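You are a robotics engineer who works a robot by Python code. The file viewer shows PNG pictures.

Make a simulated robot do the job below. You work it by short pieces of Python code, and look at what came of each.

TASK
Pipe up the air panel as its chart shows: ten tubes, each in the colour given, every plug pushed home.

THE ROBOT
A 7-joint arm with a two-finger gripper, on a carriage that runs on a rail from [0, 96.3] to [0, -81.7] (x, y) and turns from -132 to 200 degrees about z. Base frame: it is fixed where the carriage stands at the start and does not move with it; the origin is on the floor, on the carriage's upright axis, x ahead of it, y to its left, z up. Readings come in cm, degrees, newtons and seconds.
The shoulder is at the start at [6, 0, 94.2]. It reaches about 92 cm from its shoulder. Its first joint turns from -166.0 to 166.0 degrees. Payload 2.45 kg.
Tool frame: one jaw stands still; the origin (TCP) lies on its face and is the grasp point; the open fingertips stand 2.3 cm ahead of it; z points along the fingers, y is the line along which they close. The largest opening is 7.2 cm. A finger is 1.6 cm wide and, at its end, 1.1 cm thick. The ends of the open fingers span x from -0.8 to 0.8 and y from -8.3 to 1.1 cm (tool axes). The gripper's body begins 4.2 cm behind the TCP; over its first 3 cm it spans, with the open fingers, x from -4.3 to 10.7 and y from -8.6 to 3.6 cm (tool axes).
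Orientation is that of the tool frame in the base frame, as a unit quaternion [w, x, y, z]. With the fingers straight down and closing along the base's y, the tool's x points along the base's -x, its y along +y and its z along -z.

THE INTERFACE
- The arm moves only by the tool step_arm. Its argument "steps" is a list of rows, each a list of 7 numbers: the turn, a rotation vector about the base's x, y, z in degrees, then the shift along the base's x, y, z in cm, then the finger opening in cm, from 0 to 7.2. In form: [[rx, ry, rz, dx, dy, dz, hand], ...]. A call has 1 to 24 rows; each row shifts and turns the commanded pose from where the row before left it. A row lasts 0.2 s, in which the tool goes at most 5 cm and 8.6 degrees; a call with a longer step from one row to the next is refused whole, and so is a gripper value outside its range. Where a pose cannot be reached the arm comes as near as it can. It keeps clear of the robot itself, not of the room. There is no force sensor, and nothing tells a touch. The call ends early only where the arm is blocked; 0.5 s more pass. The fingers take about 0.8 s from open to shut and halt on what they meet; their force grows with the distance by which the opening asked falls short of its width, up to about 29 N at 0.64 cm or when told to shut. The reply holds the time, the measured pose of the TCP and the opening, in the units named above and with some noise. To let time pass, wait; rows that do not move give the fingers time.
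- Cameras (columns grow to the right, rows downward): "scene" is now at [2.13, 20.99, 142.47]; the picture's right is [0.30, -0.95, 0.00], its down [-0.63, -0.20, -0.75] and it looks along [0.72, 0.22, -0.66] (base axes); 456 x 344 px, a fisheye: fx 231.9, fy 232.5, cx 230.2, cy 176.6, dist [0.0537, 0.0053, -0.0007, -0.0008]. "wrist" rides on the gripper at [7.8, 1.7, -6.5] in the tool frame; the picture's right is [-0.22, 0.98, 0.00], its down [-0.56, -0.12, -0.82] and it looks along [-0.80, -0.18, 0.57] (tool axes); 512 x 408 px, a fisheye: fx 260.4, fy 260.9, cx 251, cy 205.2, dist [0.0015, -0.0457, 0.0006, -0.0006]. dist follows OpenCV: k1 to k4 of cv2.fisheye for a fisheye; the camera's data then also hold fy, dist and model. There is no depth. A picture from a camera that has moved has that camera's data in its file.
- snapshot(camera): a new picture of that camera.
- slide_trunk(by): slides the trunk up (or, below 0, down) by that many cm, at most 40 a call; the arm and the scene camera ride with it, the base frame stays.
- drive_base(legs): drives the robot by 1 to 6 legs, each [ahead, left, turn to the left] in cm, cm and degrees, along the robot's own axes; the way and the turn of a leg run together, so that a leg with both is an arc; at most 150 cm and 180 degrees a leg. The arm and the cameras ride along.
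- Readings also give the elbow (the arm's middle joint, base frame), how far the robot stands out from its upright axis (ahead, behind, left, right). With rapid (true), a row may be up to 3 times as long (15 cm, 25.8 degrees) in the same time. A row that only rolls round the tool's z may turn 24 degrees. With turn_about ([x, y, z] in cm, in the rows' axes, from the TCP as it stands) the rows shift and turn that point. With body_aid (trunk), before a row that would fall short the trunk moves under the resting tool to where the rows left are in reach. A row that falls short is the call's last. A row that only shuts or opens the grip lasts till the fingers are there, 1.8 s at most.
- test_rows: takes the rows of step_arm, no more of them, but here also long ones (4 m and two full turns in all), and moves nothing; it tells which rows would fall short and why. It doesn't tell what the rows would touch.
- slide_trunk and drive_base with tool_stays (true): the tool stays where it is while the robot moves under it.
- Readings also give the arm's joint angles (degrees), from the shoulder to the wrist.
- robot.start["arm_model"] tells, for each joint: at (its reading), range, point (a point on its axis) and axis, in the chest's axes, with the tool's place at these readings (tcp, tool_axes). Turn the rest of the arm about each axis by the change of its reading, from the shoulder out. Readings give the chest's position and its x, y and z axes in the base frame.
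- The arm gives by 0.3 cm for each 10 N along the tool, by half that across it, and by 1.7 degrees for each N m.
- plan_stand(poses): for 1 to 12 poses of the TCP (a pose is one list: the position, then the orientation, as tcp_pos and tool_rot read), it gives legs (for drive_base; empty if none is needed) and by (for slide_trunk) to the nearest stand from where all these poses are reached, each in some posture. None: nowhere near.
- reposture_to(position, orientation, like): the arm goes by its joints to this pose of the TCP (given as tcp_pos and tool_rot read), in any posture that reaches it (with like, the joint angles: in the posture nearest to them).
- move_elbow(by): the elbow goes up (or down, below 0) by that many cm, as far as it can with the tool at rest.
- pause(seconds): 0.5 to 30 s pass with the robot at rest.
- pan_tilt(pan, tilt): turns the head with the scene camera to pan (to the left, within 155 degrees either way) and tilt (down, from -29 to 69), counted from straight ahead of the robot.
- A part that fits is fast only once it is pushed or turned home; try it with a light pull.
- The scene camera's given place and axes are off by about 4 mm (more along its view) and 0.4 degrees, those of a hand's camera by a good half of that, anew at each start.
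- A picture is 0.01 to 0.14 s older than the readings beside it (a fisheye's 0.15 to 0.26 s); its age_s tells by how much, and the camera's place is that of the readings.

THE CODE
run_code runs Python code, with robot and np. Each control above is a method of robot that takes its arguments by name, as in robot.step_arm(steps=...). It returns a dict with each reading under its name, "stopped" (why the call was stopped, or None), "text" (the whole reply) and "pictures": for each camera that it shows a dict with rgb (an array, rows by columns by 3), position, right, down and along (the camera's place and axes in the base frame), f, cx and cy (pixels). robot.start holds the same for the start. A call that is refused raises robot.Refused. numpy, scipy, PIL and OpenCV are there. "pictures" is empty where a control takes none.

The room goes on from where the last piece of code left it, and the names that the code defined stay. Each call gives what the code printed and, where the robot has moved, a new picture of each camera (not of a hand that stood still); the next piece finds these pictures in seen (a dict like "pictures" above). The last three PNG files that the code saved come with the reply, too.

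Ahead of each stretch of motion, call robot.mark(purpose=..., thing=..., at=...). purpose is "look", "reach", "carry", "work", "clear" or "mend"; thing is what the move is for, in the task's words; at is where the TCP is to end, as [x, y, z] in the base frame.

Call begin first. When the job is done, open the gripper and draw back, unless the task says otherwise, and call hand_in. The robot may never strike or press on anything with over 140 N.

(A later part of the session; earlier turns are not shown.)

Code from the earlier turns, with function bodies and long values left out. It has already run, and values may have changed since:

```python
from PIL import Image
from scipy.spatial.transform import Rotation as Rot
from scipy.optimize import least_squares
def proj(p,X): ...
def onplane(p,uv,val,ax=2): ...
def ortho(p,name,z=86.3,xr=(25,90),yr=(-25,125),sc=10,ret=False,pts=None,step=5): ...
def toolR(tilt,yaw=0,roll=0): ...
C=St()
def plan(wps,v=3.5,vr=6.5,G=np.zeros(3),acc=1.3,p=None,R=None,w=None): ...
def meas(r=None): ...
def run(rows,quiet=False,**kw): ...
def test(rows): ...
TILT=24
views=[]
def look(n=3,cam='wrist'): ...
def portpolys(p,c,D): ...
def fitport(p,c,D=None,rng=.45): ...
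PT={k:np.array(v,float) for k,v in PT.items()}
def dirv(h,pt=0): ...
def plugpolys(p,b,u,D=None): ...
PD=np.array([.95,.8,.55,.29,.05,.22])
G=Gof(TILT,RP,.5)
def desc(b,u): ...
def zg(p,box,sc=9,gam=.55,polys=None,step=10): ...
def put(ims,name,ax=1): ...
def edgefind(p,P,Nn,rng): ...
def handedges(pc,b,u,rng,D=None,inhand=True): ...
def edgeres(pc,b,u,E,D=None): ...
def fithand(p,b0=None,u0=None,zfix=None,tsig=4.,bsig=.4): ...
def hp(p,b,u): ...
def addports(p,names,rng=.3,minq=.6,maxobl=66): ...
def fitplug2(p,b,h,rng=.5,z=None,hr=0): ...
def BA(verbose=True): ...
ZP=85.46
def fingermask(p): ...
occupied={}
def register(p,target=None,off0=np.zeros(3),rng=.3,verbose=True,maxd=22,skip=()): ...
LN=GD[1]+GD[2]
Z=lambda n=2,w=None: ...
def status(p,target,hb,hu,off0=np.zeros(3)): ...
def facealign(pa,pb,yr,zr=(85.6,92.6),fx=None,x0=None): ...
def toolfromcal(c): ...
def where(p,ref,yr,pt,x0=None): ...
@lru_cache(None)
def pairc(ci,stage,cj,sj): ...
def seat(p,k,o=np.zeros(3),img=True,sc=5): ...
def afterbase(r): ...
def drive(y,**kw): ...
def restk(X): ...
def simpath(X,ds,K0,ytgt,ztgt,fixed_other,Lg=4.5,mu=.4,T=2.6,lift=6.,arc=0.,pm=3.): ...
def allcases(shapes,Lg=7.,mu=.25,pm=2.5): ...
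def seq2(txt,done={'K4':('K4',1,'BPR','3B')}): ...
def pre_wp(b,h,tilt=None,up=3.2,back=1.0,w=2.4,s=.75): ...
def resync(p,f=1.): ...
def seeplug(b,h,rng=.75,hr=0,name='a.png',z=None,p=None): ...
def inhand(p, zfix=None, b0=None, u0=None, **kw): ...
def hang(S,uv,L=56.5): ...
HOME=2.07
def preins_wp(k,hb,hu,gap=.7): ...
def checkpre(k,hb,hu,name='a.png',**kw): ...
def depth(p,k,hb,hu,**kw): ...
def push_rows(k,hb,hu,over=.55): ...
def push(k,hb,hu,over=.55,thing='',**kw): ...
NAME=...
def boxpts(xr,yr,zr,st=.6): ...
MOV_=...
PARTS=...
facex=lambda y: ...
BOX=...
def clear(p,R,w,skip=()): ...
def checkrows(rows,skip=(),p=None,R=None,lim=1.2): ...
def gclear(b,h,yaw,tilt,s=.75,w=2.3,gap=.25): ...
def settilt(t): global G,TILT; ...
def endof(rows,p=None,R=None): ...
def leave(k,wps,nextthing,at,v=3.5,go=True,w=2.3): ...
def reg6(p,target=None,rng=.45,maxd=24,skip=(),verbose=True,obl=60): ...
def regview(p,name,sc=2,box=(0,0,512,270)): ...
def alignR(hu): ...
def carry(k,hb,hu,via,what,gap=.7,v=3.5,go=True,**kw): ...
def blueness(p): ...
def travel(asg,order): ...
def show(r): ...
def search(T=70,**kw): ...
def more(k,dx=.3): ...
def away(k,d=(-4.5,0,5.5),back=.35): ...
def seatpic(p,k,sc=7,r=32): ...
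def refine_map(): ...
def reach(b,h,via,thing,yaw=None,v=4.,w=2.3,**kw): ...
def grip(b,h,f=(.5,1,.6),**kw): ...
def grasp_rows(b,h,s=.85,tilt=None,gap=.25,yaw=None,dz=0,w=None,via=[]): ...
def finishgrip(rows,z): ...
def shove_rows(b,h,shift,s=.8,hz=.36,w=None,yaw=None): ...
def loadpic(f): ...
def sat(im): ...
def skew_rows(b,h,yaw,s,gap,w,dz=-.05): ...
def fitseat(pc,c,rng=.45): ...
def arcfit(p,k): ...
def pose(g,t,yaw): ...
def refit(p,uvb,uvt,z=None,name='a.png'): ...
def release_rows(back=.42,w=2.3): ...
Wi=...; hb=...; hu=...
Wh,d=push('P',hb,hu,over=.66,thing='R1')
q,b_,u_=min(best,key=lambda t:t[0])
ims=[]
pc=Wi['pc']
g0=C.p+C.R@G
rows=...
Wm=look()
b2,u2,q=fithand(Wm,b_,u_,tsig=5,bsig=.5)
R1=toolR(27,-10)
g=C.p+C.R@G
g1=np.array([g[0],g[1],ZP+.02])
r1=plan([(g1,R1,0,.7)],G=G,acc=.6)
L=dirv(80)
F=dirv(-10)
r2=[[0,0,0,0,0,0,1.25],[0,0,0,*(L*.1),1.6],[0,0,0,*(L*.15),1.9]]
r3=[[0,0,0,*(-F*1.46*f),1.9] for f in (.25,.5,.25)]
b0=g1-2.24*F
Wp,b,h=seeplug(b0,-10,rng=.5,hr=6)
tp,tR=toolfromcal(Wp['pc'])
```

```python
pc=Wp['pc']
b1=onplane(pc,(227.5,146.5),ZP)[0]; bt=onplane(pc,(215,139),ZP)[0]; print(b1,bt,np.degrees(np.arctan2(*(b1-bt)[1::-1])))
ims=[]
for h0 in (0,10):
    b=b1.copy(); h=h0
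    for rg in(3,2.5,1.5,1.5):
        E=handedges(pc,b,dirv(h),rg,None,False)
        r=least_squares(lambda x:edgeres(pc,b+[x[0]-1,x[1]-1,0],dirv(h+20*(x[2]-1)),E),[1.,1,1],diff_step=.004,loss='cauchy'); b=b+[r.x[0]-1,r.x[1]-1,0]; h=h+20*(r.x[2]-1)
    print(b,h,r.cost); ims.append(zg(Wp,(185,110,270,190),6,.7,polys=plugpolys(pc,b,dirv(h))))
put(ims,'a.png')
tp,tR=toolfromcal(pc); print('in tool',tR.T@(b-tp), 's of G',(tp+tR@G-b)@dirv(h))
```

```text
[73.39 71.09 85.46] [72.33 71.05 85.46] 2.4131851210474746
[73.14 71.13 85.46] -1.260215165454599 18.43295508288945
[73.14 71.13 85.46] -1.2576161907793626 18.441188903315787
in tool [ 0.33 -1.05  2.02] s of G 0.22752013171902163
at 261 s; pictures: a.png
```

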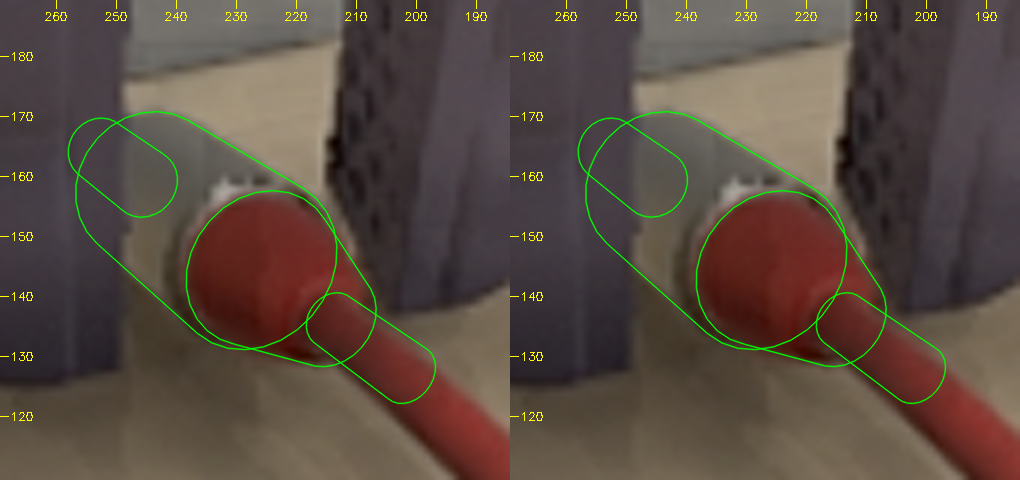

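```python
resync(Wp,np.array([.8,1,.7]))
yaw=-3; L=dirv(yaw+90); g=b+.8*dirv(h)+[0,0,-.04]; R1=toolR(27,yaw)
rows=plan([(g+L*.3,R1,1.9,.5)],G=G,acc=.5,w=1.9)+[[0,0,0,*(-L*.1),1.5],[0,0,0,*(-L*.1),1.1],[0,0,0,0,0,0,0]]+Z(1,0)
robot.mark(purpose='mend',thing='red plug for VALVE P: grip it anew',at=(g-R1@G).tolist())
Wg,hb,hu=finishgrip(rows,ZP)
put([zg(Wg,(195,105,280,195),7,.7,polys=hp(Wg,hb,hu)),zg(Wg,(195,105,280,195),7,.7)],'b.png')
```

```text
tool-cmd [-0.01  0.02  0.02] [ 0.12 -0.15 -0.08]
clearance {}
t 263.1 rows 9 tcp [73.57 71.88 87.47] err [0.37 0.03 0.14] [-0.   -0.07  0.05] w 1.18 stopped None
reg [-0.05 -0.02  0.1 ] [ 0.01 -0.03  0.21] VOP:0.1 VCL:0.3 1B:0.3 FOUT:1.0 3B:0.0 seats {'1B': 2.0, 'FOUT': 1.81, '3B': 1.91}
tool-cmd [-0.02 -0.05  0.05] tip over bench 0.16
band [ 0.76 -0.63  1.79] grip at s=0.64, axis above G -0.02, tilt 26.5 yaw 0.4 rms 0.56
at 263 s; pictures: scene, wrist, b.png
```

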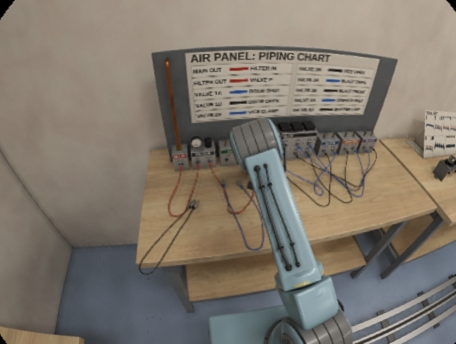

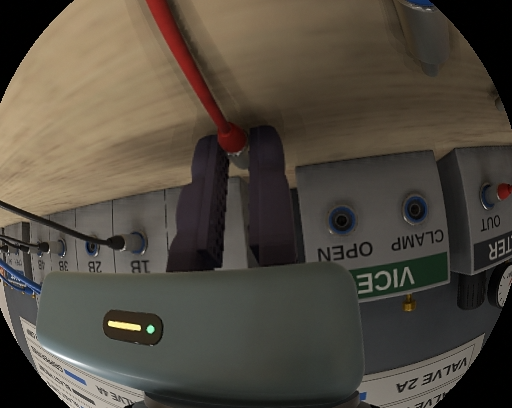

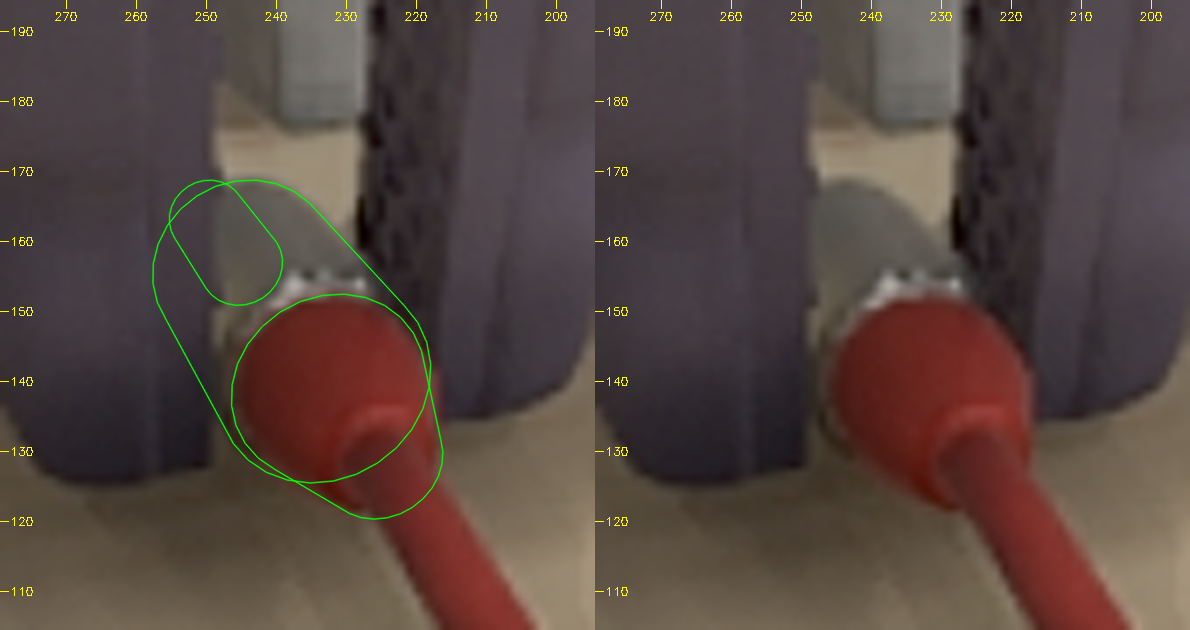

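```python
nose=C.p+C.R@(hb+LN*hu); print(nose)
via=[(nose+[.2,-.3,2.6],-3,2.),(np.array([78.0,68.3,89.4]),-1,2.)]
rows=carry('P',hb,hu,via,'red tube plug',go=False)
Wi,hb,hu=carry('P',hb,hu,via,'red tube plug')
print(arcfit(Wi,'P'),hb,hu)
put([zg(Wi,(215,125,265,195),9,.7,polys=hp(Wi,hb,hu)[:3]+portpolys(Wi['pc'],PT['P'],PD)[:3]),zg(Wi,(215,125,265,195),9,.7)],'a.png')
```

```text
[76.9  71.01 85.46]
8 rows
clearance {}
8 rows
clearance {}
t 265.2 rows 10 tcp [76.25 66.82 90.74] err [ 0.34 -0.09 -0.03] [-0.05 -0.08  0.22] w 1.18 stopped None
reg [-0.03 -0.01  0.01] [ 0.02 -0.03  0.15] 1B:0.1 VOP:0.1 2B:0.2 VCL:0.1 3B:0.4 seats {'1B': 2.0, '3B': 1.92}
tool-cmd [ 0.08 -0.02 -0.04] [-0.   -0.08 -0.02]
band [ 0.74 -0.65  1.8 ] grip at s=0.63, axis above G -0.02, tilt 26.1 yaw 0.2 rms 0.49
tip-port [-0.61 -0.03 -0.02] axis [1.   0.   0.01]
(array([-0.03,  0.  ]), 11) [ 0.75 -0.64  1.8 ] [-0.9   0.    0.44]
at 265 s; pictures: scene, wrist, a.png
```

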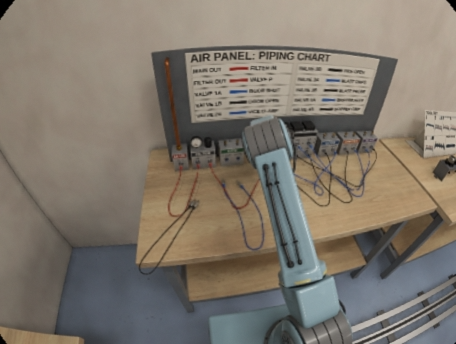

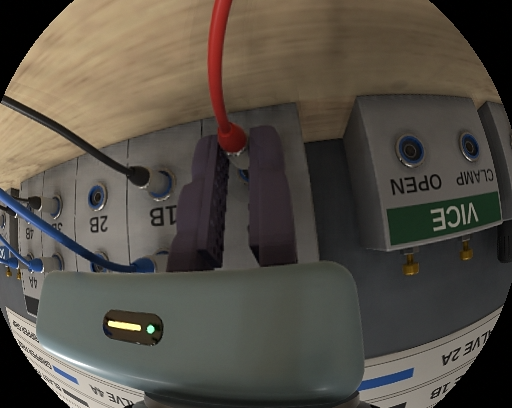

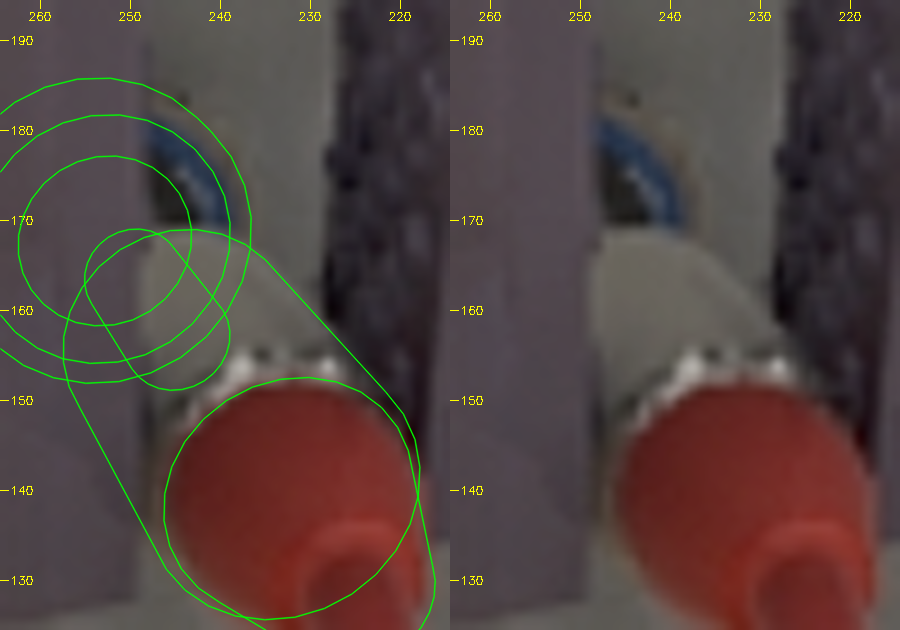

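```python
def enter(k,hb,hu,off=(0,0),dep=.65):
    tip=hb+LN*hu; R=alignR(hu); cur=C.p+C.R@tip; o=np.r_[0,off]
    mid=PT[k]+o-[max(.2,(PT[k][0]-cur[0])*.35),0,0]
    rows=plan([(mid,R,0,.4),(PT[k]+o+[dep,0,0],R,0,.4)],G=tip,acc=.4)
    robot.mark(purpose='work',thing='push plug home in '+NAME[k],at=(PT[k]-[HOME,0,0]-R@hb).tolist())
    m0=meas()[0]-C.p
    run(rows+Z(2)); p=look(); reg6(p,k); tp,tR=toolfromcal(p['pc']); b,u,q=fithand(p,hb,hu,tsig=1.5,bsig=.2)
    print('nose-port',tp+tR@(b+LN*u)-PT[k],'slip %.2f'%((hb-b)@hu),'give cam',tp-C.p,'give joints',meas()[0]-C.p-m0,'turn',np.degrees(Rot.from_matrix(meas()[1]@C.R.T).as_rotvec()))
    put([zg(p,(215,125,265,195),9,.7,polys=hp(p,b,u)[:3]+portpolys(p['pc'],PT[k],PD)[:3]),zg(p,(215,125,265,195),9,.7)],'a.png'); return p
We=enter('P',hb,hu,off=(-.04,-.04))
```

```text
t 266.7 rows 7 tcp [77.3  67.   90.76] err [0.05 0.11 0.03] [-0.03 -0.18  0.11] w 1.18 stopped None
reg [-0.06 -0.03 -0.11] [ 0.03 -0.02  0.1 ] 1B:0.4 VOP:0.1 2B:0.1 VCL:0.1 3B:0.4 seats {'1B': 2.05, '3B': 1.91}
nose-port [ 0.53  0.   -0.08] slip -0.05 give cam [-0.18  0.06 -0.06] give joints [-0.21  0.19  0.02] turn [-0.03 -0.18  0.11]
at 267 s; pictures: scene, wrist, a.png
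```

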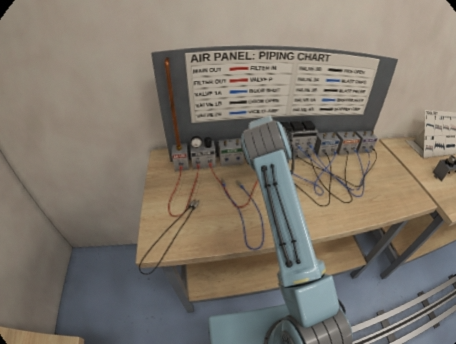

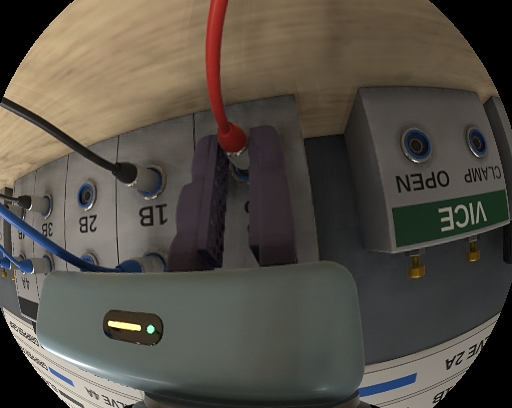

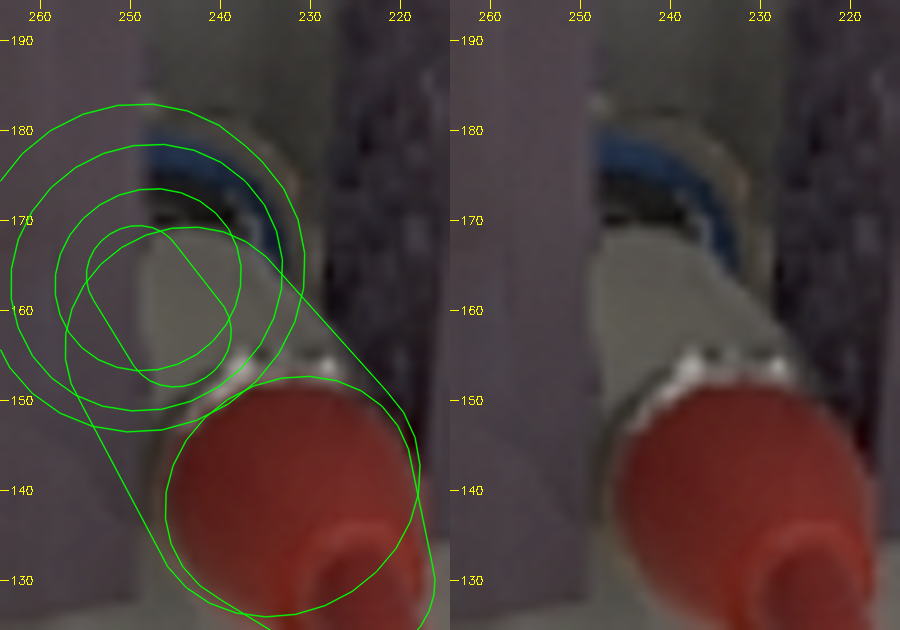

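```python
def finish(k,hb,hu,over=.58,thing='',dyz=(0,0)):
    tip=hb+LN*hu; cur=C.p+C.R@tip; tg=cur.copy(); tg[0]=PT[k][0]+LN-HOME+over; tg[1:]+=dyz
    run(plan([(tg,C.R,0,.5)],G=tip,acc=.45)+Z(2)); p=look(); occupied[k]=thing; d=depth(p,k,hb,hu)
    put([zg(p,(205,110,260,190),7,.7)],'a.png'); return p,d
print(occupied)
Wh,d=finish('P',hb,hu,over=.58,thing='red')
print(clear(*toolfromcal(Wh['pc']),1.18,('P',)))
```

```text
{'BPR': 'K4', 'MAIN': 'R2', 'FIN': 'R2', 'BCH': 'B3', '4B': 'K3', '4A': 'B4', 'GFR': 'B4', 'GGR': 'K3', '3B': 'K4', '3A': 'B3', 'DOP': 'K2', '1B': 'K2', '1A': 'B1', 'DSH': 'B1', 'FOUT': 'R1'}
t 268.2 rows 7 tcp [78.59 66.78 90.89] err [-0.13 -0.11  0.16] [-0.2   0.29 -0.16] w 1.18 stopped None
reg [-0.06 -0.02 -0.03] [ 0.02 -0.03  0.15] 1B:0.3 VOP:0.4 2B:0.2 VCL:0.3 seats {'1B': 1.99}
band(no slip) 1.93, slip -0.09, lateral [0.04 0.03] give [-0.44  0.02  0.03] pitch 0.44
{'body': (np.float64(0.3949999243160712), '1A'), 'ring': (np.float64(1.8350080630394214), 'block39'), 'cam': (np.float64(6.717548915309877), 'bench'), 'fix': (np.float64(0.7026037330890489), 'block39'), 'mov': (np.float64(0.710428148058682), 'block39')}
at 268 s; pictures: scene, wrist, a.png
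```

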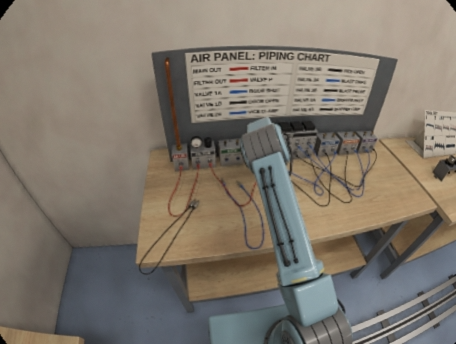

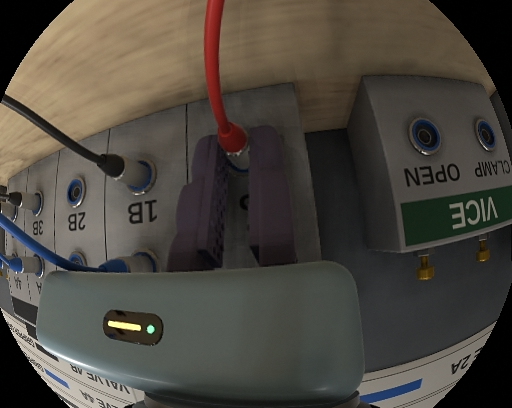

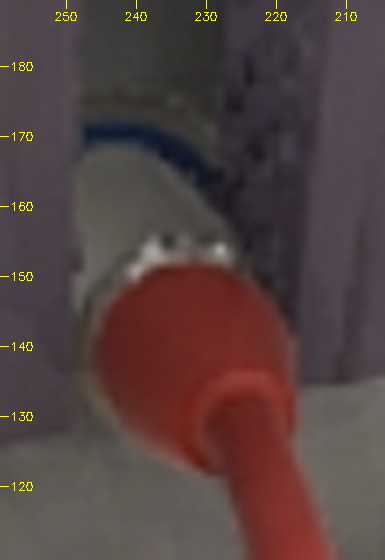

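```python
occupied['P']='R1'
S0=look(3,'scene')
ortho(S0,'b.png',z=85.3,xr=(30,84),yr=(62,118),sc=18)
ortho(Wg['pc']|{'rgb':Wg['rgb']},'a.png',z=ZP,xr=(62,80),yr=(66,90),sc=35,step=2)
print(BOX)
```

```text
[((81.00895, 0.5, 84), (88, 11, 92.9)), ((80.94118, 13.1, 84), (88, 23.5, 92.9)), ((80.87368, 25.6, 84), (88, 36, 92.9)), ((80.74462, 39.6, 84), (88, 69.8, 98.6)), ((80.67846999999999, 72.9, 84), (88, 83.6, 92.9)), ((80.63797, 85.4, 84), (88, 96.1, 92.9)), ((80.60557, 97.9, 84), (88, 103.6, 92.9)), ((82.3, 40.5, 98), (87, 63, 101.5)), ((82, 86, 92), (86, 96, 98.5)), ((82.5, 1, 92), (85, 104, 95.5)), ((86.3, -2, 84), (90, 107, 134))]
at 268 s; pictures: b.png, a.png
```

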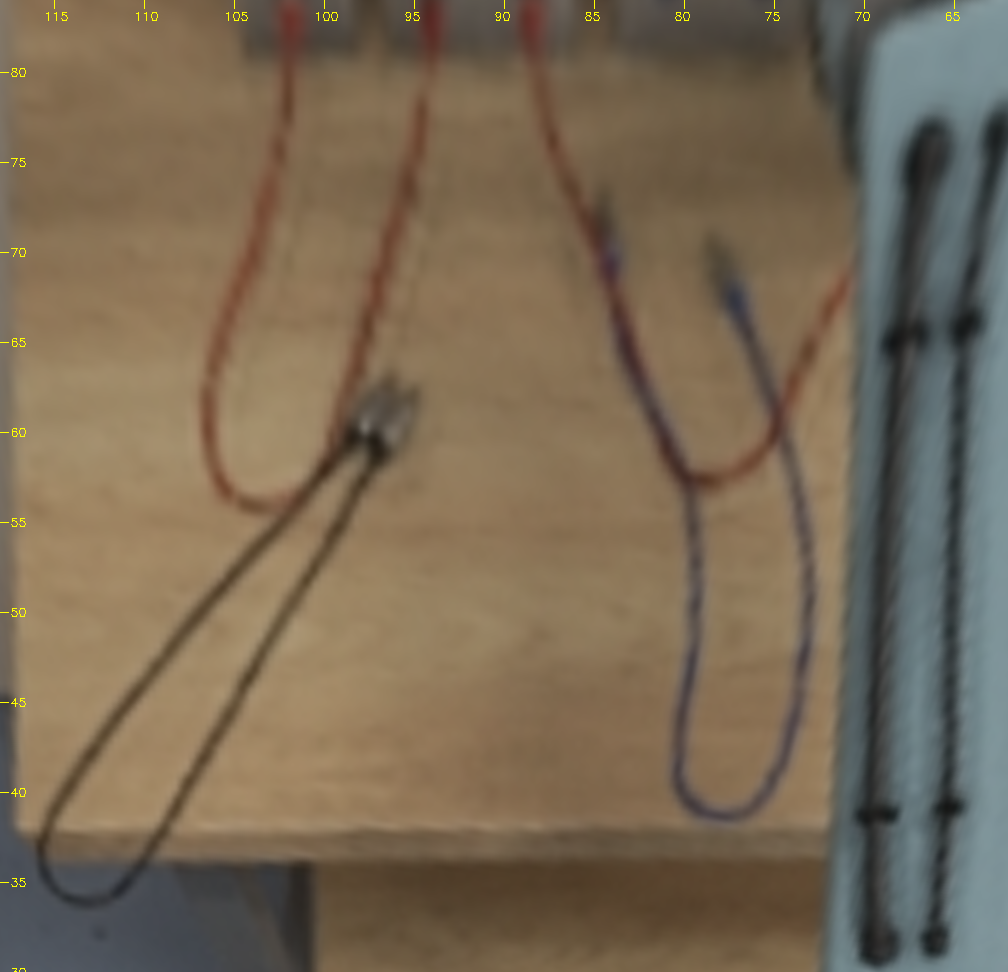

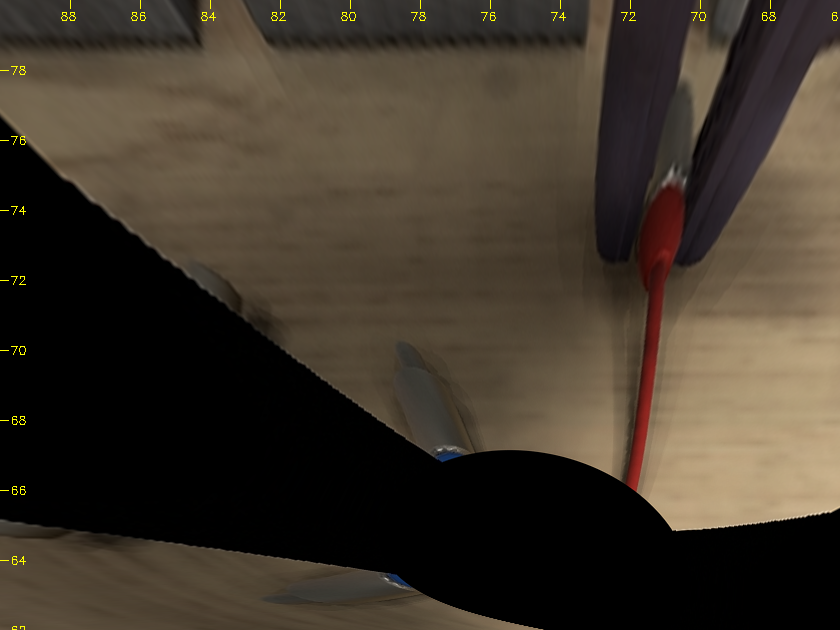

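```python
settilt(24)
b=np.array([66.8,77.15,ZP]); h=22
g=C.p+C.R@G
wps=[(g+[-3.6,2.6,3.4],toolR(26,4),2.3,2.5),pre_wp(b,h,w=2.3)+(2.2,)]
r1,r2=leave('P',wps,'',b,go=False); print(len(r1),len(r2)); print(test(r1+r2))
leave('P',wps,'blue tube plug for VICE CLAMP',(b+.75*dirv(h)-toolR(TILT,h)@G).tolist())
Wp,b,h=seeplug(b,h,rng=.5,hr=8)
put([seatpic(Wp,'P',7),seatpic(Wp,'1B',7)],'c.png')
```

```text
clearance {'body': (0.36, '1A', 0), 'fix': (0.69, 'block39', 0), 'mov': (0.69, 'block39', 0)}
4 11
every row is in reach
clearance {'body': (0.36, '1A', 0), 'fix': (0.69, 'block39', 0), 'mov': (0.69, 'block39', 0)}
t 272.1 rows 13 tcp [65.72 77.7  90.54] err [ 0.09  0.06 -0.05] [-0.24 -0.18  0.35] w 2.31 stopped None
reg [-0.08 -0.01 -0.03] [ 0.   -0.01  0.05] VOP:0.4 FIN:0.3 1B:0.5 seats {'FIN': 1.93, '1B': 1.98}
plug [66.61 76.86 85.46] heading 22.6 q 0.77
at 272 s; pictures: scene, wrist, a.png, c.png
```

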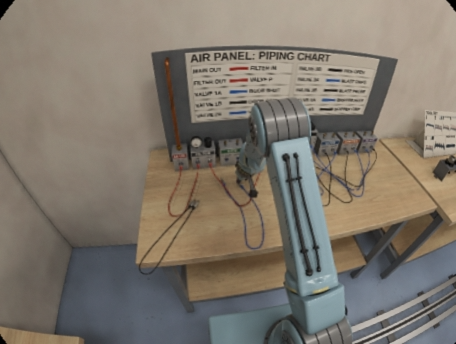

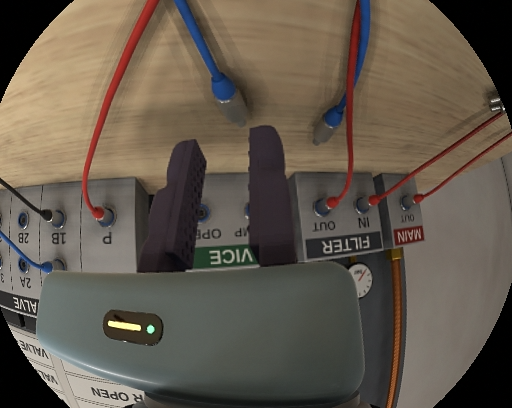

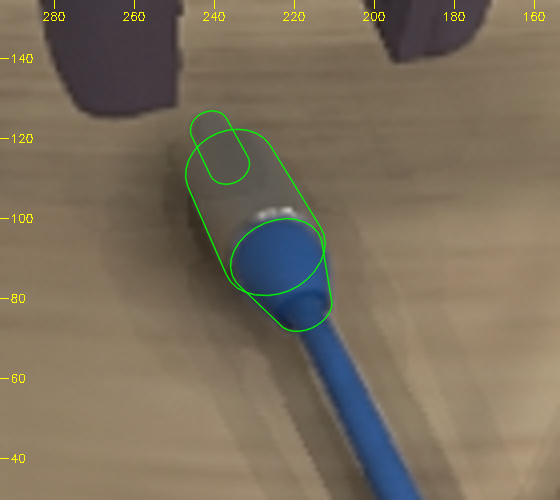

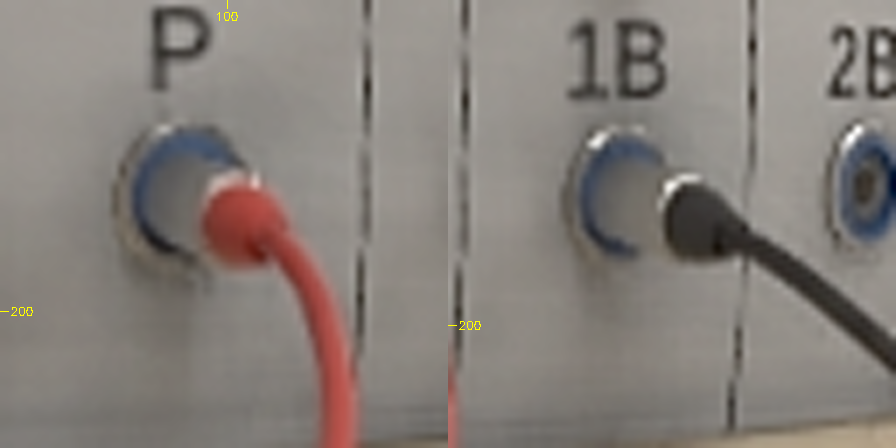

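```python
Wg,hb,hu=grip(b,h)
```

```text
tool-cmd [-0.15 -0.08 -0.02] [-0.22 -0.07  0.32]
clearance {}
t 275.1 rows 9 tcp [66.7  77.47 87.41] err [ 0.22 -0.02  0.07] [ 0.   -0.02  0.13] w 1.16 stopped None
reg [-0.03 -0.07 -0.07] [-0.   -0.02  0.09] P:0.1 FIN:0.4 1B:0.5 seats {'P': 1.96, 'FIN': 1.87, '1B': 2.03}
tool-cmd [-0.   -0.09  0.02] tip over bench 0.12
band [ 0.94 -0.63  1.67] grip at s=0.83, axis above G 0.01, tilt 24.5 yaw 0.3 rms 0.51
at 275 s; pictures: scene, wrist, b.png
```

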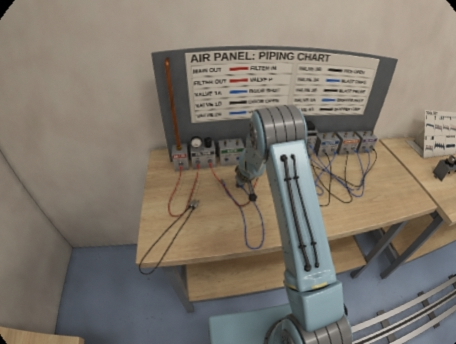

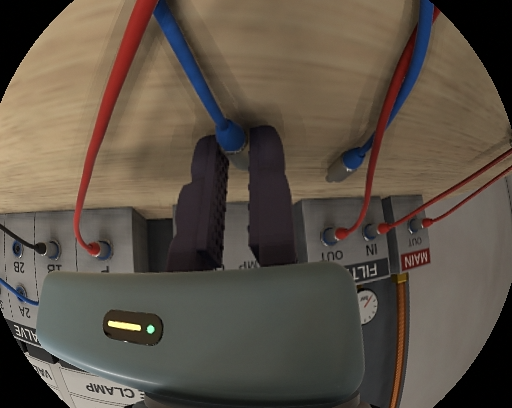

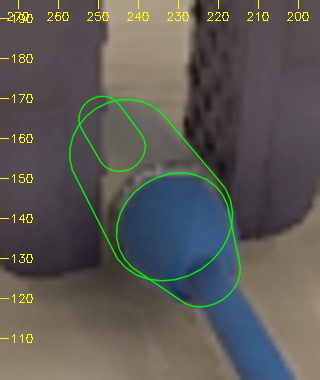

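```python
WgB=Wg; WpB=Wp
nose=C.p+C.R@(hb+LN*hu); print(nose)
via=[(nose+[1.2,.4,2.2],20,2.),(np.array([76.5,80.4,89.0]),5,2.5)]
Wi,hb,hu=carry('VCL',hb,hu,via,'blue tube plug')
print(arcfit(Wi,'VCL'),hb,hu)
put([zg(Wi,(215,125,265,195),9,.7,polys=hp(Wi,hb,hu)[:3]+portpolys(Wi['pc'],PT['VCL'],PD)[:3]),zg(Wi,(215,125,265,195),9,.7)],'a.png')
```

```text
[69.88 78.19 85.42]
10 rows
clearance {}
t 277.8 rows 12 tcp [76.31 81.58 90.71] err [ 0.15  0.05 -0.07] [-0.06 -0.   -0.25] w 1.16 stopped None
reg [0.02 0.08 0.03] [ 0.   -0.02  0.05] VOP:0.1 FOUT:0.0 P:0.2 1B:0.5 seats {'FOUT': 1.98, 'P': 1.92, '1B': 1.94}
tool-cmd [-0.08 -0.02 -0.13] [ 0.02  0.04 -0.24]
band [ 0.92 -0.64  1.69] grip at s=0.81, axis above G 0.01, tilt 23.6 yaw 0.5 rms 0.49
tip-port [-0.78 -0.03 -0.11] axis [1. 0. 0.]
(array([-0.06,  0.  ]), 15) [ 0.93 -0.64  1.68] [-0.91  0.01  0.41]
at 278 s; pictures: scene, wrist, a.png
```

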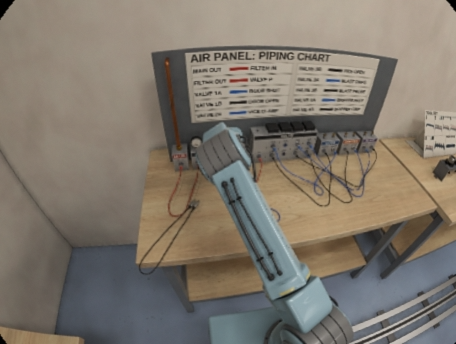

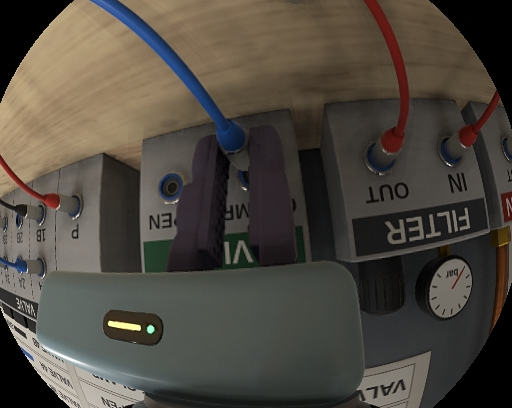

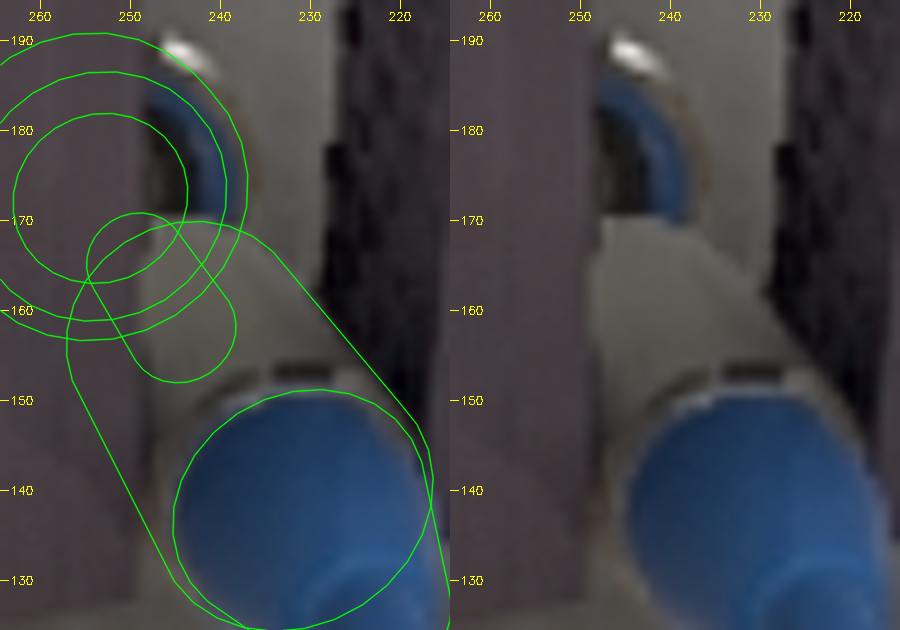

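```python
checkrows(push_rows('VCL',hb,hu,.3),skip=('VCL',))
We=enter('VCL',hb,hu,off=(-.03,-.02),dep=.7)
```

```text
clearance {'fix': (0.32, 'block72', 6), 'mov': (0.32, 'block72', 6)}
t 279.2 rows 7 tcp [77.9  81.55 90.86] err [0.34 0.05 0.1 ] [-0.11  0.11 -0.02] w 1.16 stopped None
reg [-0.08 -0.02 -0.04] [ 0.   -0.03 -0.  ] VOP:0.0 FOUT:0.0 P:0.3 seats {'FOUT': 1.99, 'P': 1.89}
nose-port [ 0.74 -0.03 -0.01] slip -0.02 give cam [ 0.03  0.01 -0.  ] give joints [ 0.11 -0.01  0.04] turn [-0.11  0.11 -0.02]
at 279 s; pictures: scene, wrist, a.png
```

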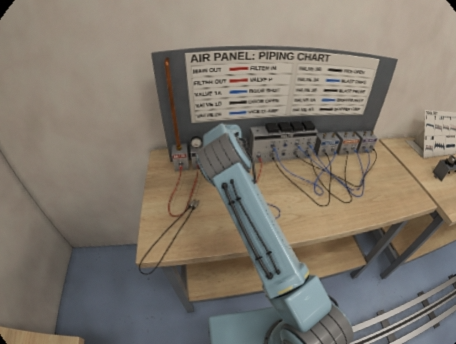

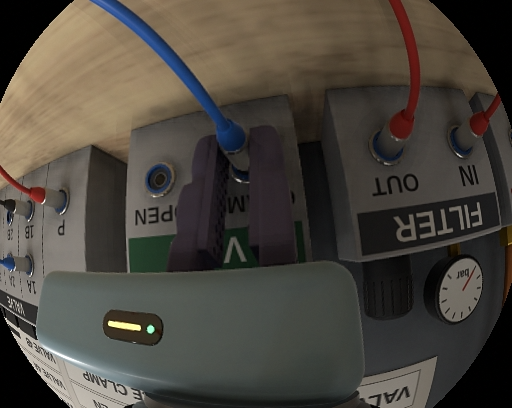

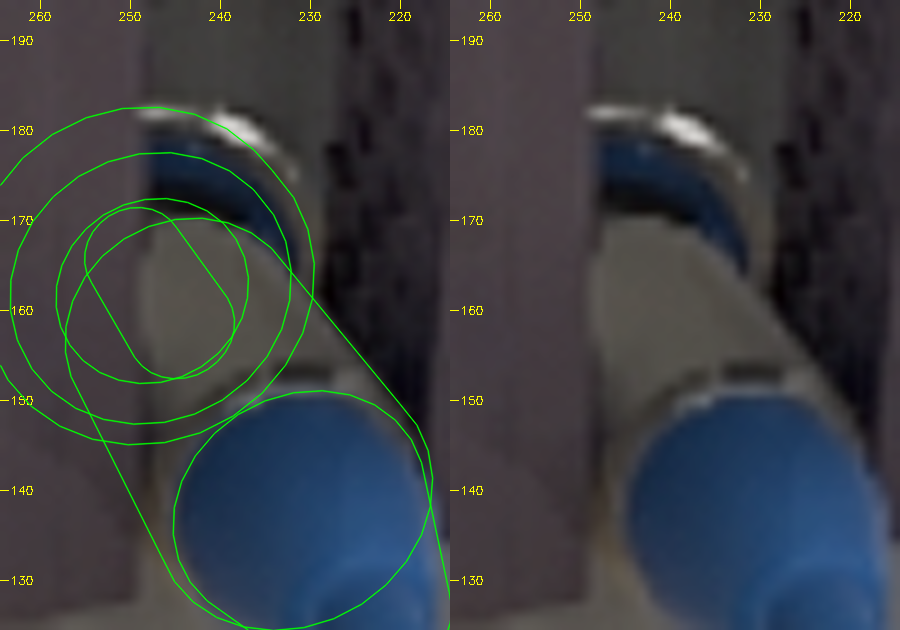

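```python
Wh,d=finish('VCL',hb,hu,over=.58,thing='B2')
S0=look(3,'scene')
ortho(S0,'b.png',z=85.3,xr=(45,75),yr=(85,115),sc=25)
```

```text
t 280.5 rows 6 tcp [78.87 81.59 90.85] err [-0.11  0.09  0.09] [-0.15  1.06 -0.38] w 1.16 stopped None
reg [-0.21  0.05  0.06] [ 0.01 -0.02  0.06] VOP:0.1 FOUT:0.2 P:0.2 seats {'FOUT': 1.94, 'P': 1.85}
band(no slip) 1.97, slip -0.01, lateral [ 0.03 -0.01] give [-0.48  0.02  0.03] pitch 0.98
at 281 s; pictures: scene, wrist, a.png, b.png
```

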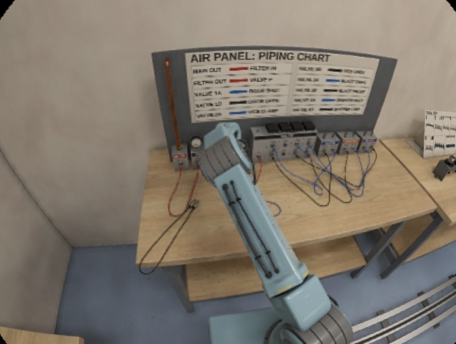

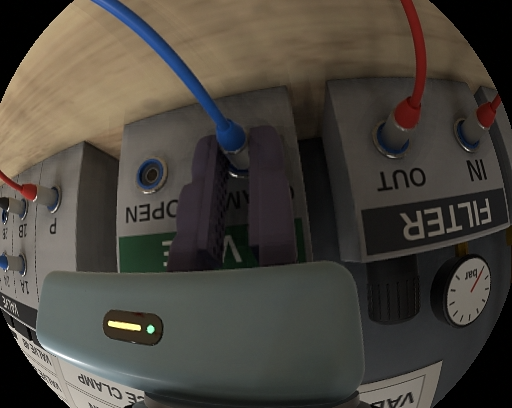

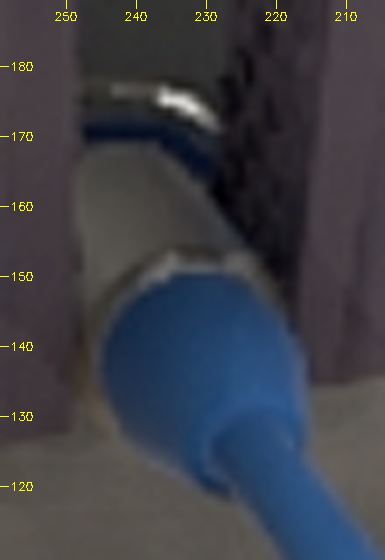

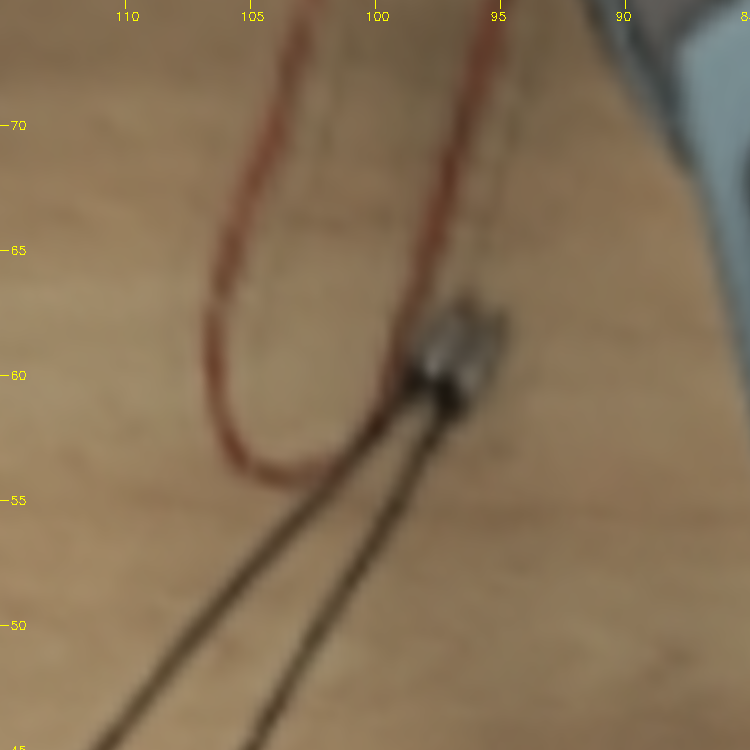

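```python
b=np.array([58.8,96.8,ZP]); h=-32
g=C.p+C.R@G
wps=[(g+[-5,3.5,3.6],toolR(25,-7),2.3,3),(np.array([62.5,94,90.6]),toolR(27,-26),2.3,3.),pre_wp(b,h,tilt=27,w=2.3,up=3.0,back=1.4)+(2.2,)]
r1,r2=leave('VCL',wps,'',b,go=False); print(len(r1),len(r2)); print(test(r1+r2))
leave('VCL',wps,'black tube plug for VALVE 2B',(b+.75*dirv(h)-toolR(27,h)@G).tolist())
settilt(27)
Wp=look(); reg6(Wp,maxd=40)
put([zg(Wp,(170,30,330,170),6,.7)],'a.png')
ortho(Wp['pc']|{'rgb':Wp['rgb']},'b.png',z=ZP,xr=(52,68),yr=(89,105),sc=50,step=1)
```

```text
clearance {'fix': (0.46, 'block72', 3), 'mov': (0.46, 'block72', 3)}
4 13
every row is in reach
clearance {'fix': (0.46, 'block72', 3), 'mov': (0.46, 'block72', 3)}
t 284.6 rows 15 tcp [58.49 98.43 90.56] err [0.41 0.13 0.21] [ 0.05 -0.08  0.37] w 2.27 stopped None
reg [ 0.13 -0.43  0.14] [-0.04 -0.05  0.02] MAIN:0.7 FIN:0.4 FOUT:0.2 VOP:0.3 P:0.4 seats {'MAIN': 2.15, 'FIN': 1.9, 'FOUT': 1.94, 'P': 2.36}
at 285 s; pictures: scene, wrist, a.png, b.png
```

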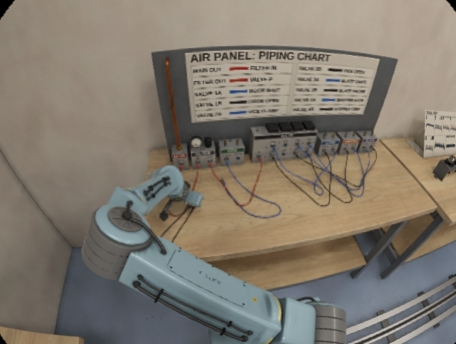

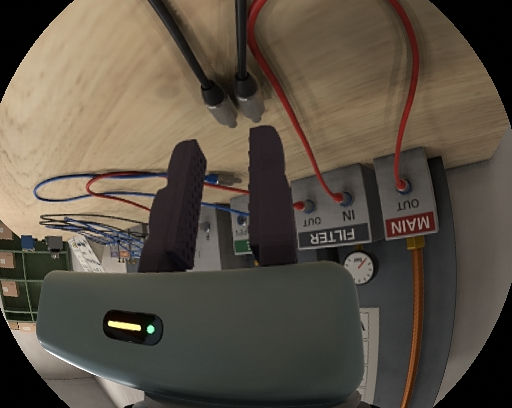

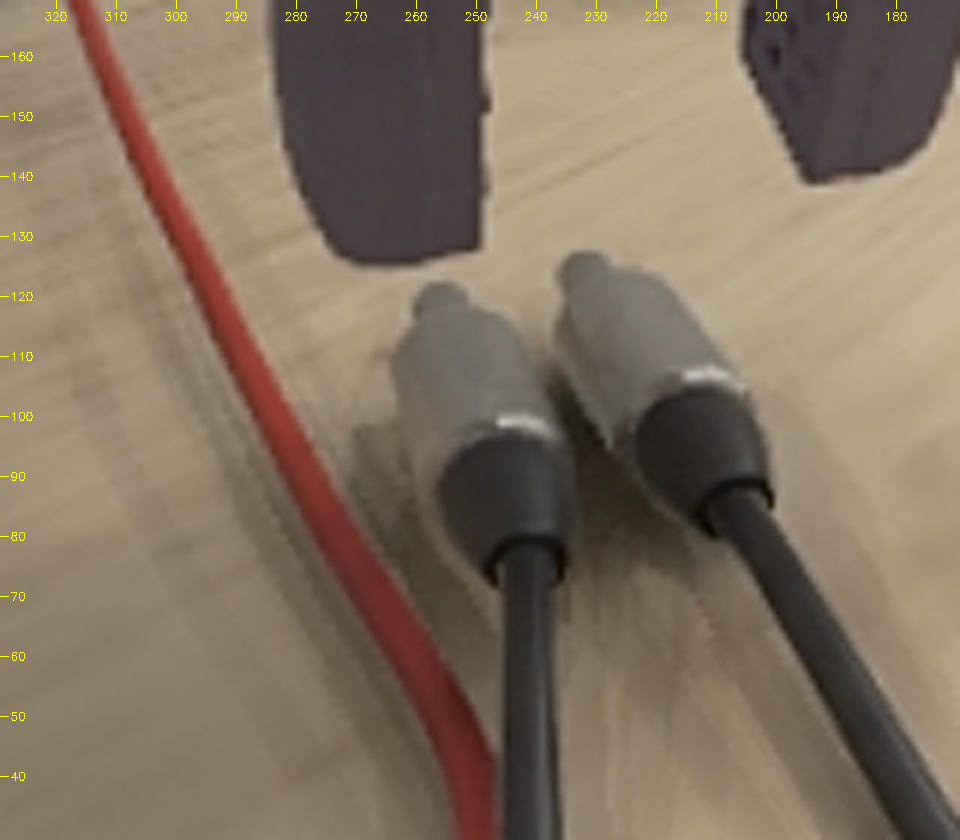

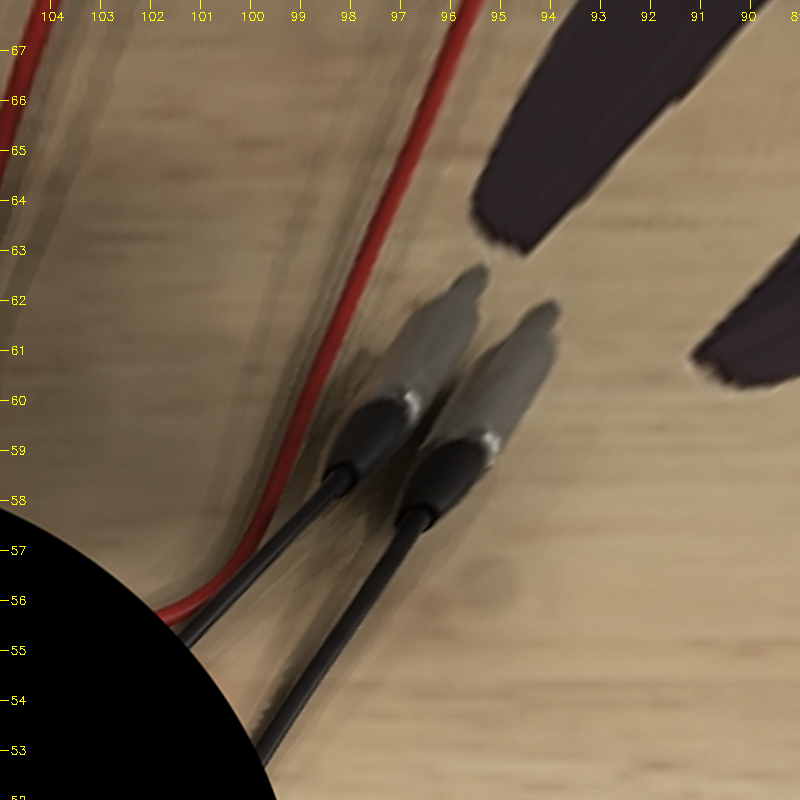

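```python
bR,hR=refit(Wp,(213,97),(232,124),name='a.png'); a1=np.array(Image.open('a.png'))
bL,hL=refit(Wp,(245,89),(256,119),name='a.png'); a2=np.array(Image.open('a.png')); put([a1,a2],'a.png')
d=bL-bR; print('lateral at band',d@dirv(hR+90),'along',d@dirv(hR),'lateral at s=2.3',(bL+2.3*dirv(hL)-bR)@dirv(hR+90),'nose',(bL+3.6*dirv(hL)-bR)@dirv(hR+90))
print(C.last['text'])
S0=look(3,'scene')
ortho(S0,'b.png',z=85.3,xr=(34,84),yr=(40,100),sc=17)
tp,tR=toolfromcal(Wp['pc']); print('G',tp+tR@G,tp-C.p)
print({n:(P.min(0),P.max(0)) for n,P in PARTS.items()},MOV_.min(0),MOV_.max(0))
```

```text
by eye [58.56 96.01 85.46] -30.4 length 3.47
plug [58.51 96.13 85.46] -31.2
by eye [59.35 97.51 85.46] -32.9 length 3.49
plug [59.27 97.63 85.46] -33.3
lateral at band 1.6750304239286982 along -0.1331048424624388 lateral at s=2.3 1.5912225368091277 nose 1.5438528614806675
time: 284.6
tcp_pos: [58.49, 98.43, 90.56]
tool_rot: [0.225, 0.265, 0.935, -0.063]
width: 2.27
joint angles: [-69.3, 61.9, -60.3, 98.9, 39.1, 39.7, 15.4]
elbow: [22.73, 107.27, 121.46]
joints allow a turn about the tool's z of: [190.0, -270.0]
trunk travel left (down, up): [-52.5, 6.5]
robot x, y, heading: [0.17, 74.42, -0.8]
stands out: [60.3, 22.8, 43.2, 177.1]
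chest position: [-0.07, 74.39, 104.19]
chest axes: [[0.9999, -0.0138, 0.0], [0.0138, 0.9999, 0.0], [0.0, 0.0, 1.0]]
head pan, tilt: [-7.9, 43.0]
G [58.59 97.39 88.64] [0.15 0.   0.2 ]
{'body': (array([-4.2, -8.4, -7.4]), array([ 2.5,  3.4, -4.2])), 'ring': (array([ -4.3 ,  -4.28, -24.  ]), array([ 4.3 ,  4.28, -7.2 ])), 'cam': (array([ 6.34,  0.02, -9.48]), array([11.22,  3.99, -5.16])), 'fix': (array([-0.85,  0.  , -4.2 ]), array([0.85, 1.55, 2.3 ]))} [-0.9 -1.9 -4.2] [0.9 0.  2.3]
at 285 s; pictures: a.png, b.png
```

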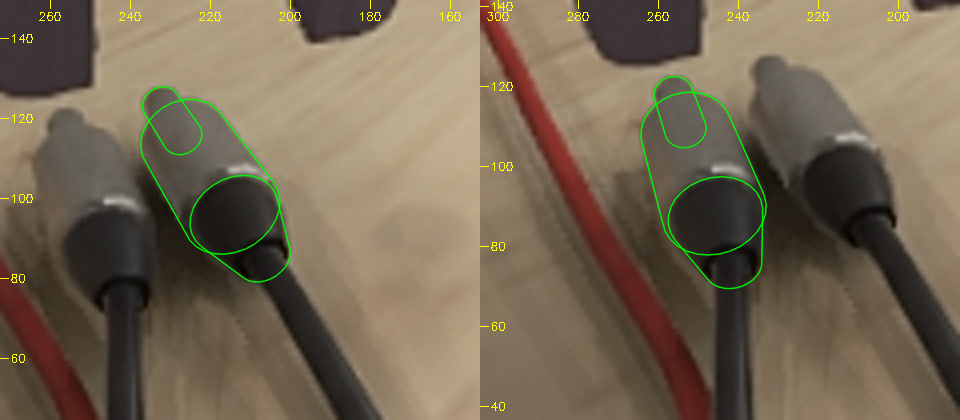

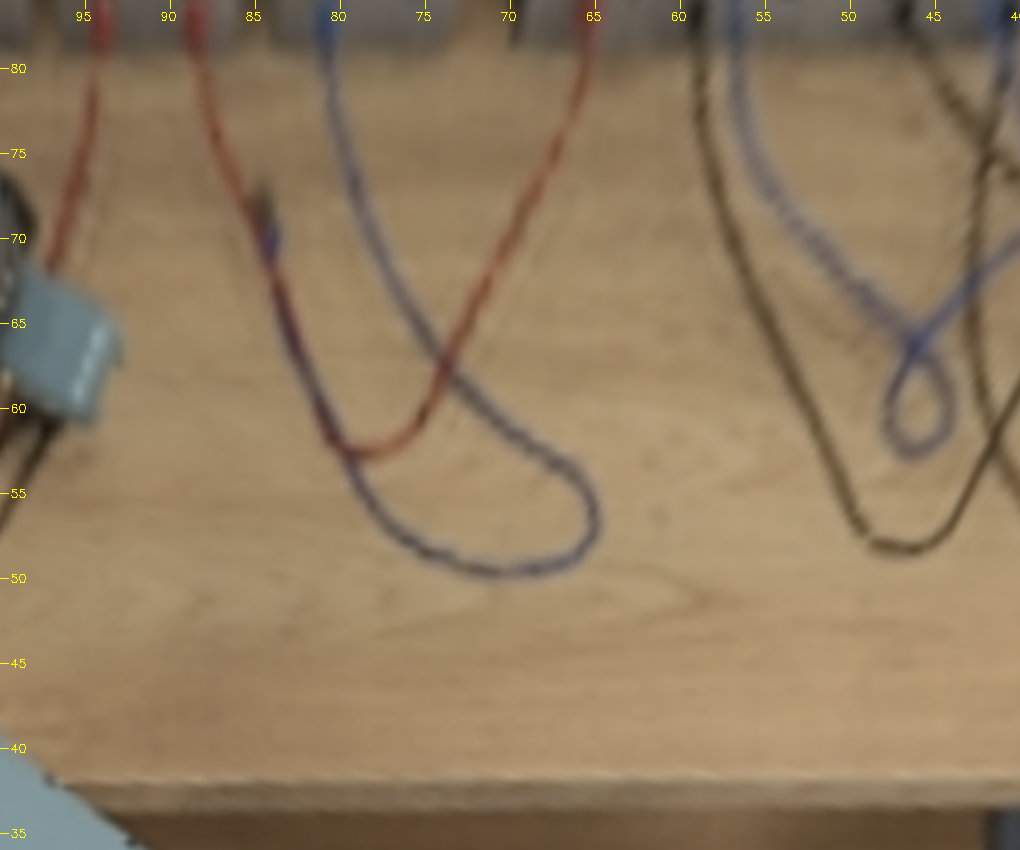

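```python
resync(Wp,np.array([.7,1,.8]))
yaw=-32; R1=toolR(27,yaw); F=dirv(yaw); L=dirv(yaw+90)
# G is 0.59 to the right of the fixed finger's face
gap_at=lambda s:((bL+(s+.13)*dirv(hL))-(bR+s*dirv(hR)))@L
s0=-1.8; face=(gap_at(-1.3)-1.05)/2; print(gap_at(-1.3),face)
g1=bR+s0*dirv(hR)+L*(face-.59)+[0,0,-.02]
g2=g1-L*1.55+F*.45
g3=g2+L*.45+F*.55+[0,0,2.4]
rows=plan([(g1+[0,0,1.5],R1,2.3,1.5),(g1+[0,0,.05],R1,2.3,.6),(g1-L*.25,R1,2.3,.45),(g2,R1,2.3,.5),(g2+L*.2+[0,0,.7],R1,2.3,.7),(g3,R1,2.3,1.2)],G=G,acc=.7,w=2.3)
p=C.p.copy();R=C.R.copy()
for x in rows:
    R=Rot.from_rotvec(np.radians(x[:3])).as_matrix()@R; p=p+x[3:6]; g=p+R@G-bR; print(np.round([g@F,g@L+.59,g[2]],2))
checkrows(rows); print(test(rows))
```

```text
tool-cmd [0.15 0.   0.2 ] [-0.04 -0.09  0.26]
1.7174596204772539 0.3337298102386269
[-0.9   1.37  2.96]
[-1.53  0.63  2.32]
[-1.8   0.31  1.49]
[-1.8   0.31  0.91]
[-1.8   0.31  0.32]
[-1.81  0.19 -0.01]
[-1.71 -0.27 -0.02]
[-1.55 -0.74 -0.02]
[-1.37 -1.19 -0.02]
[-1.37 -1.11  0.39]
[-1.25 -0.98  1.14]
[-0.95 -0.84  2.06]
[-0.8  -0.79  2.38]
clearance {}
every row is in reach
at 285 s; pictures: scene, wrist
```

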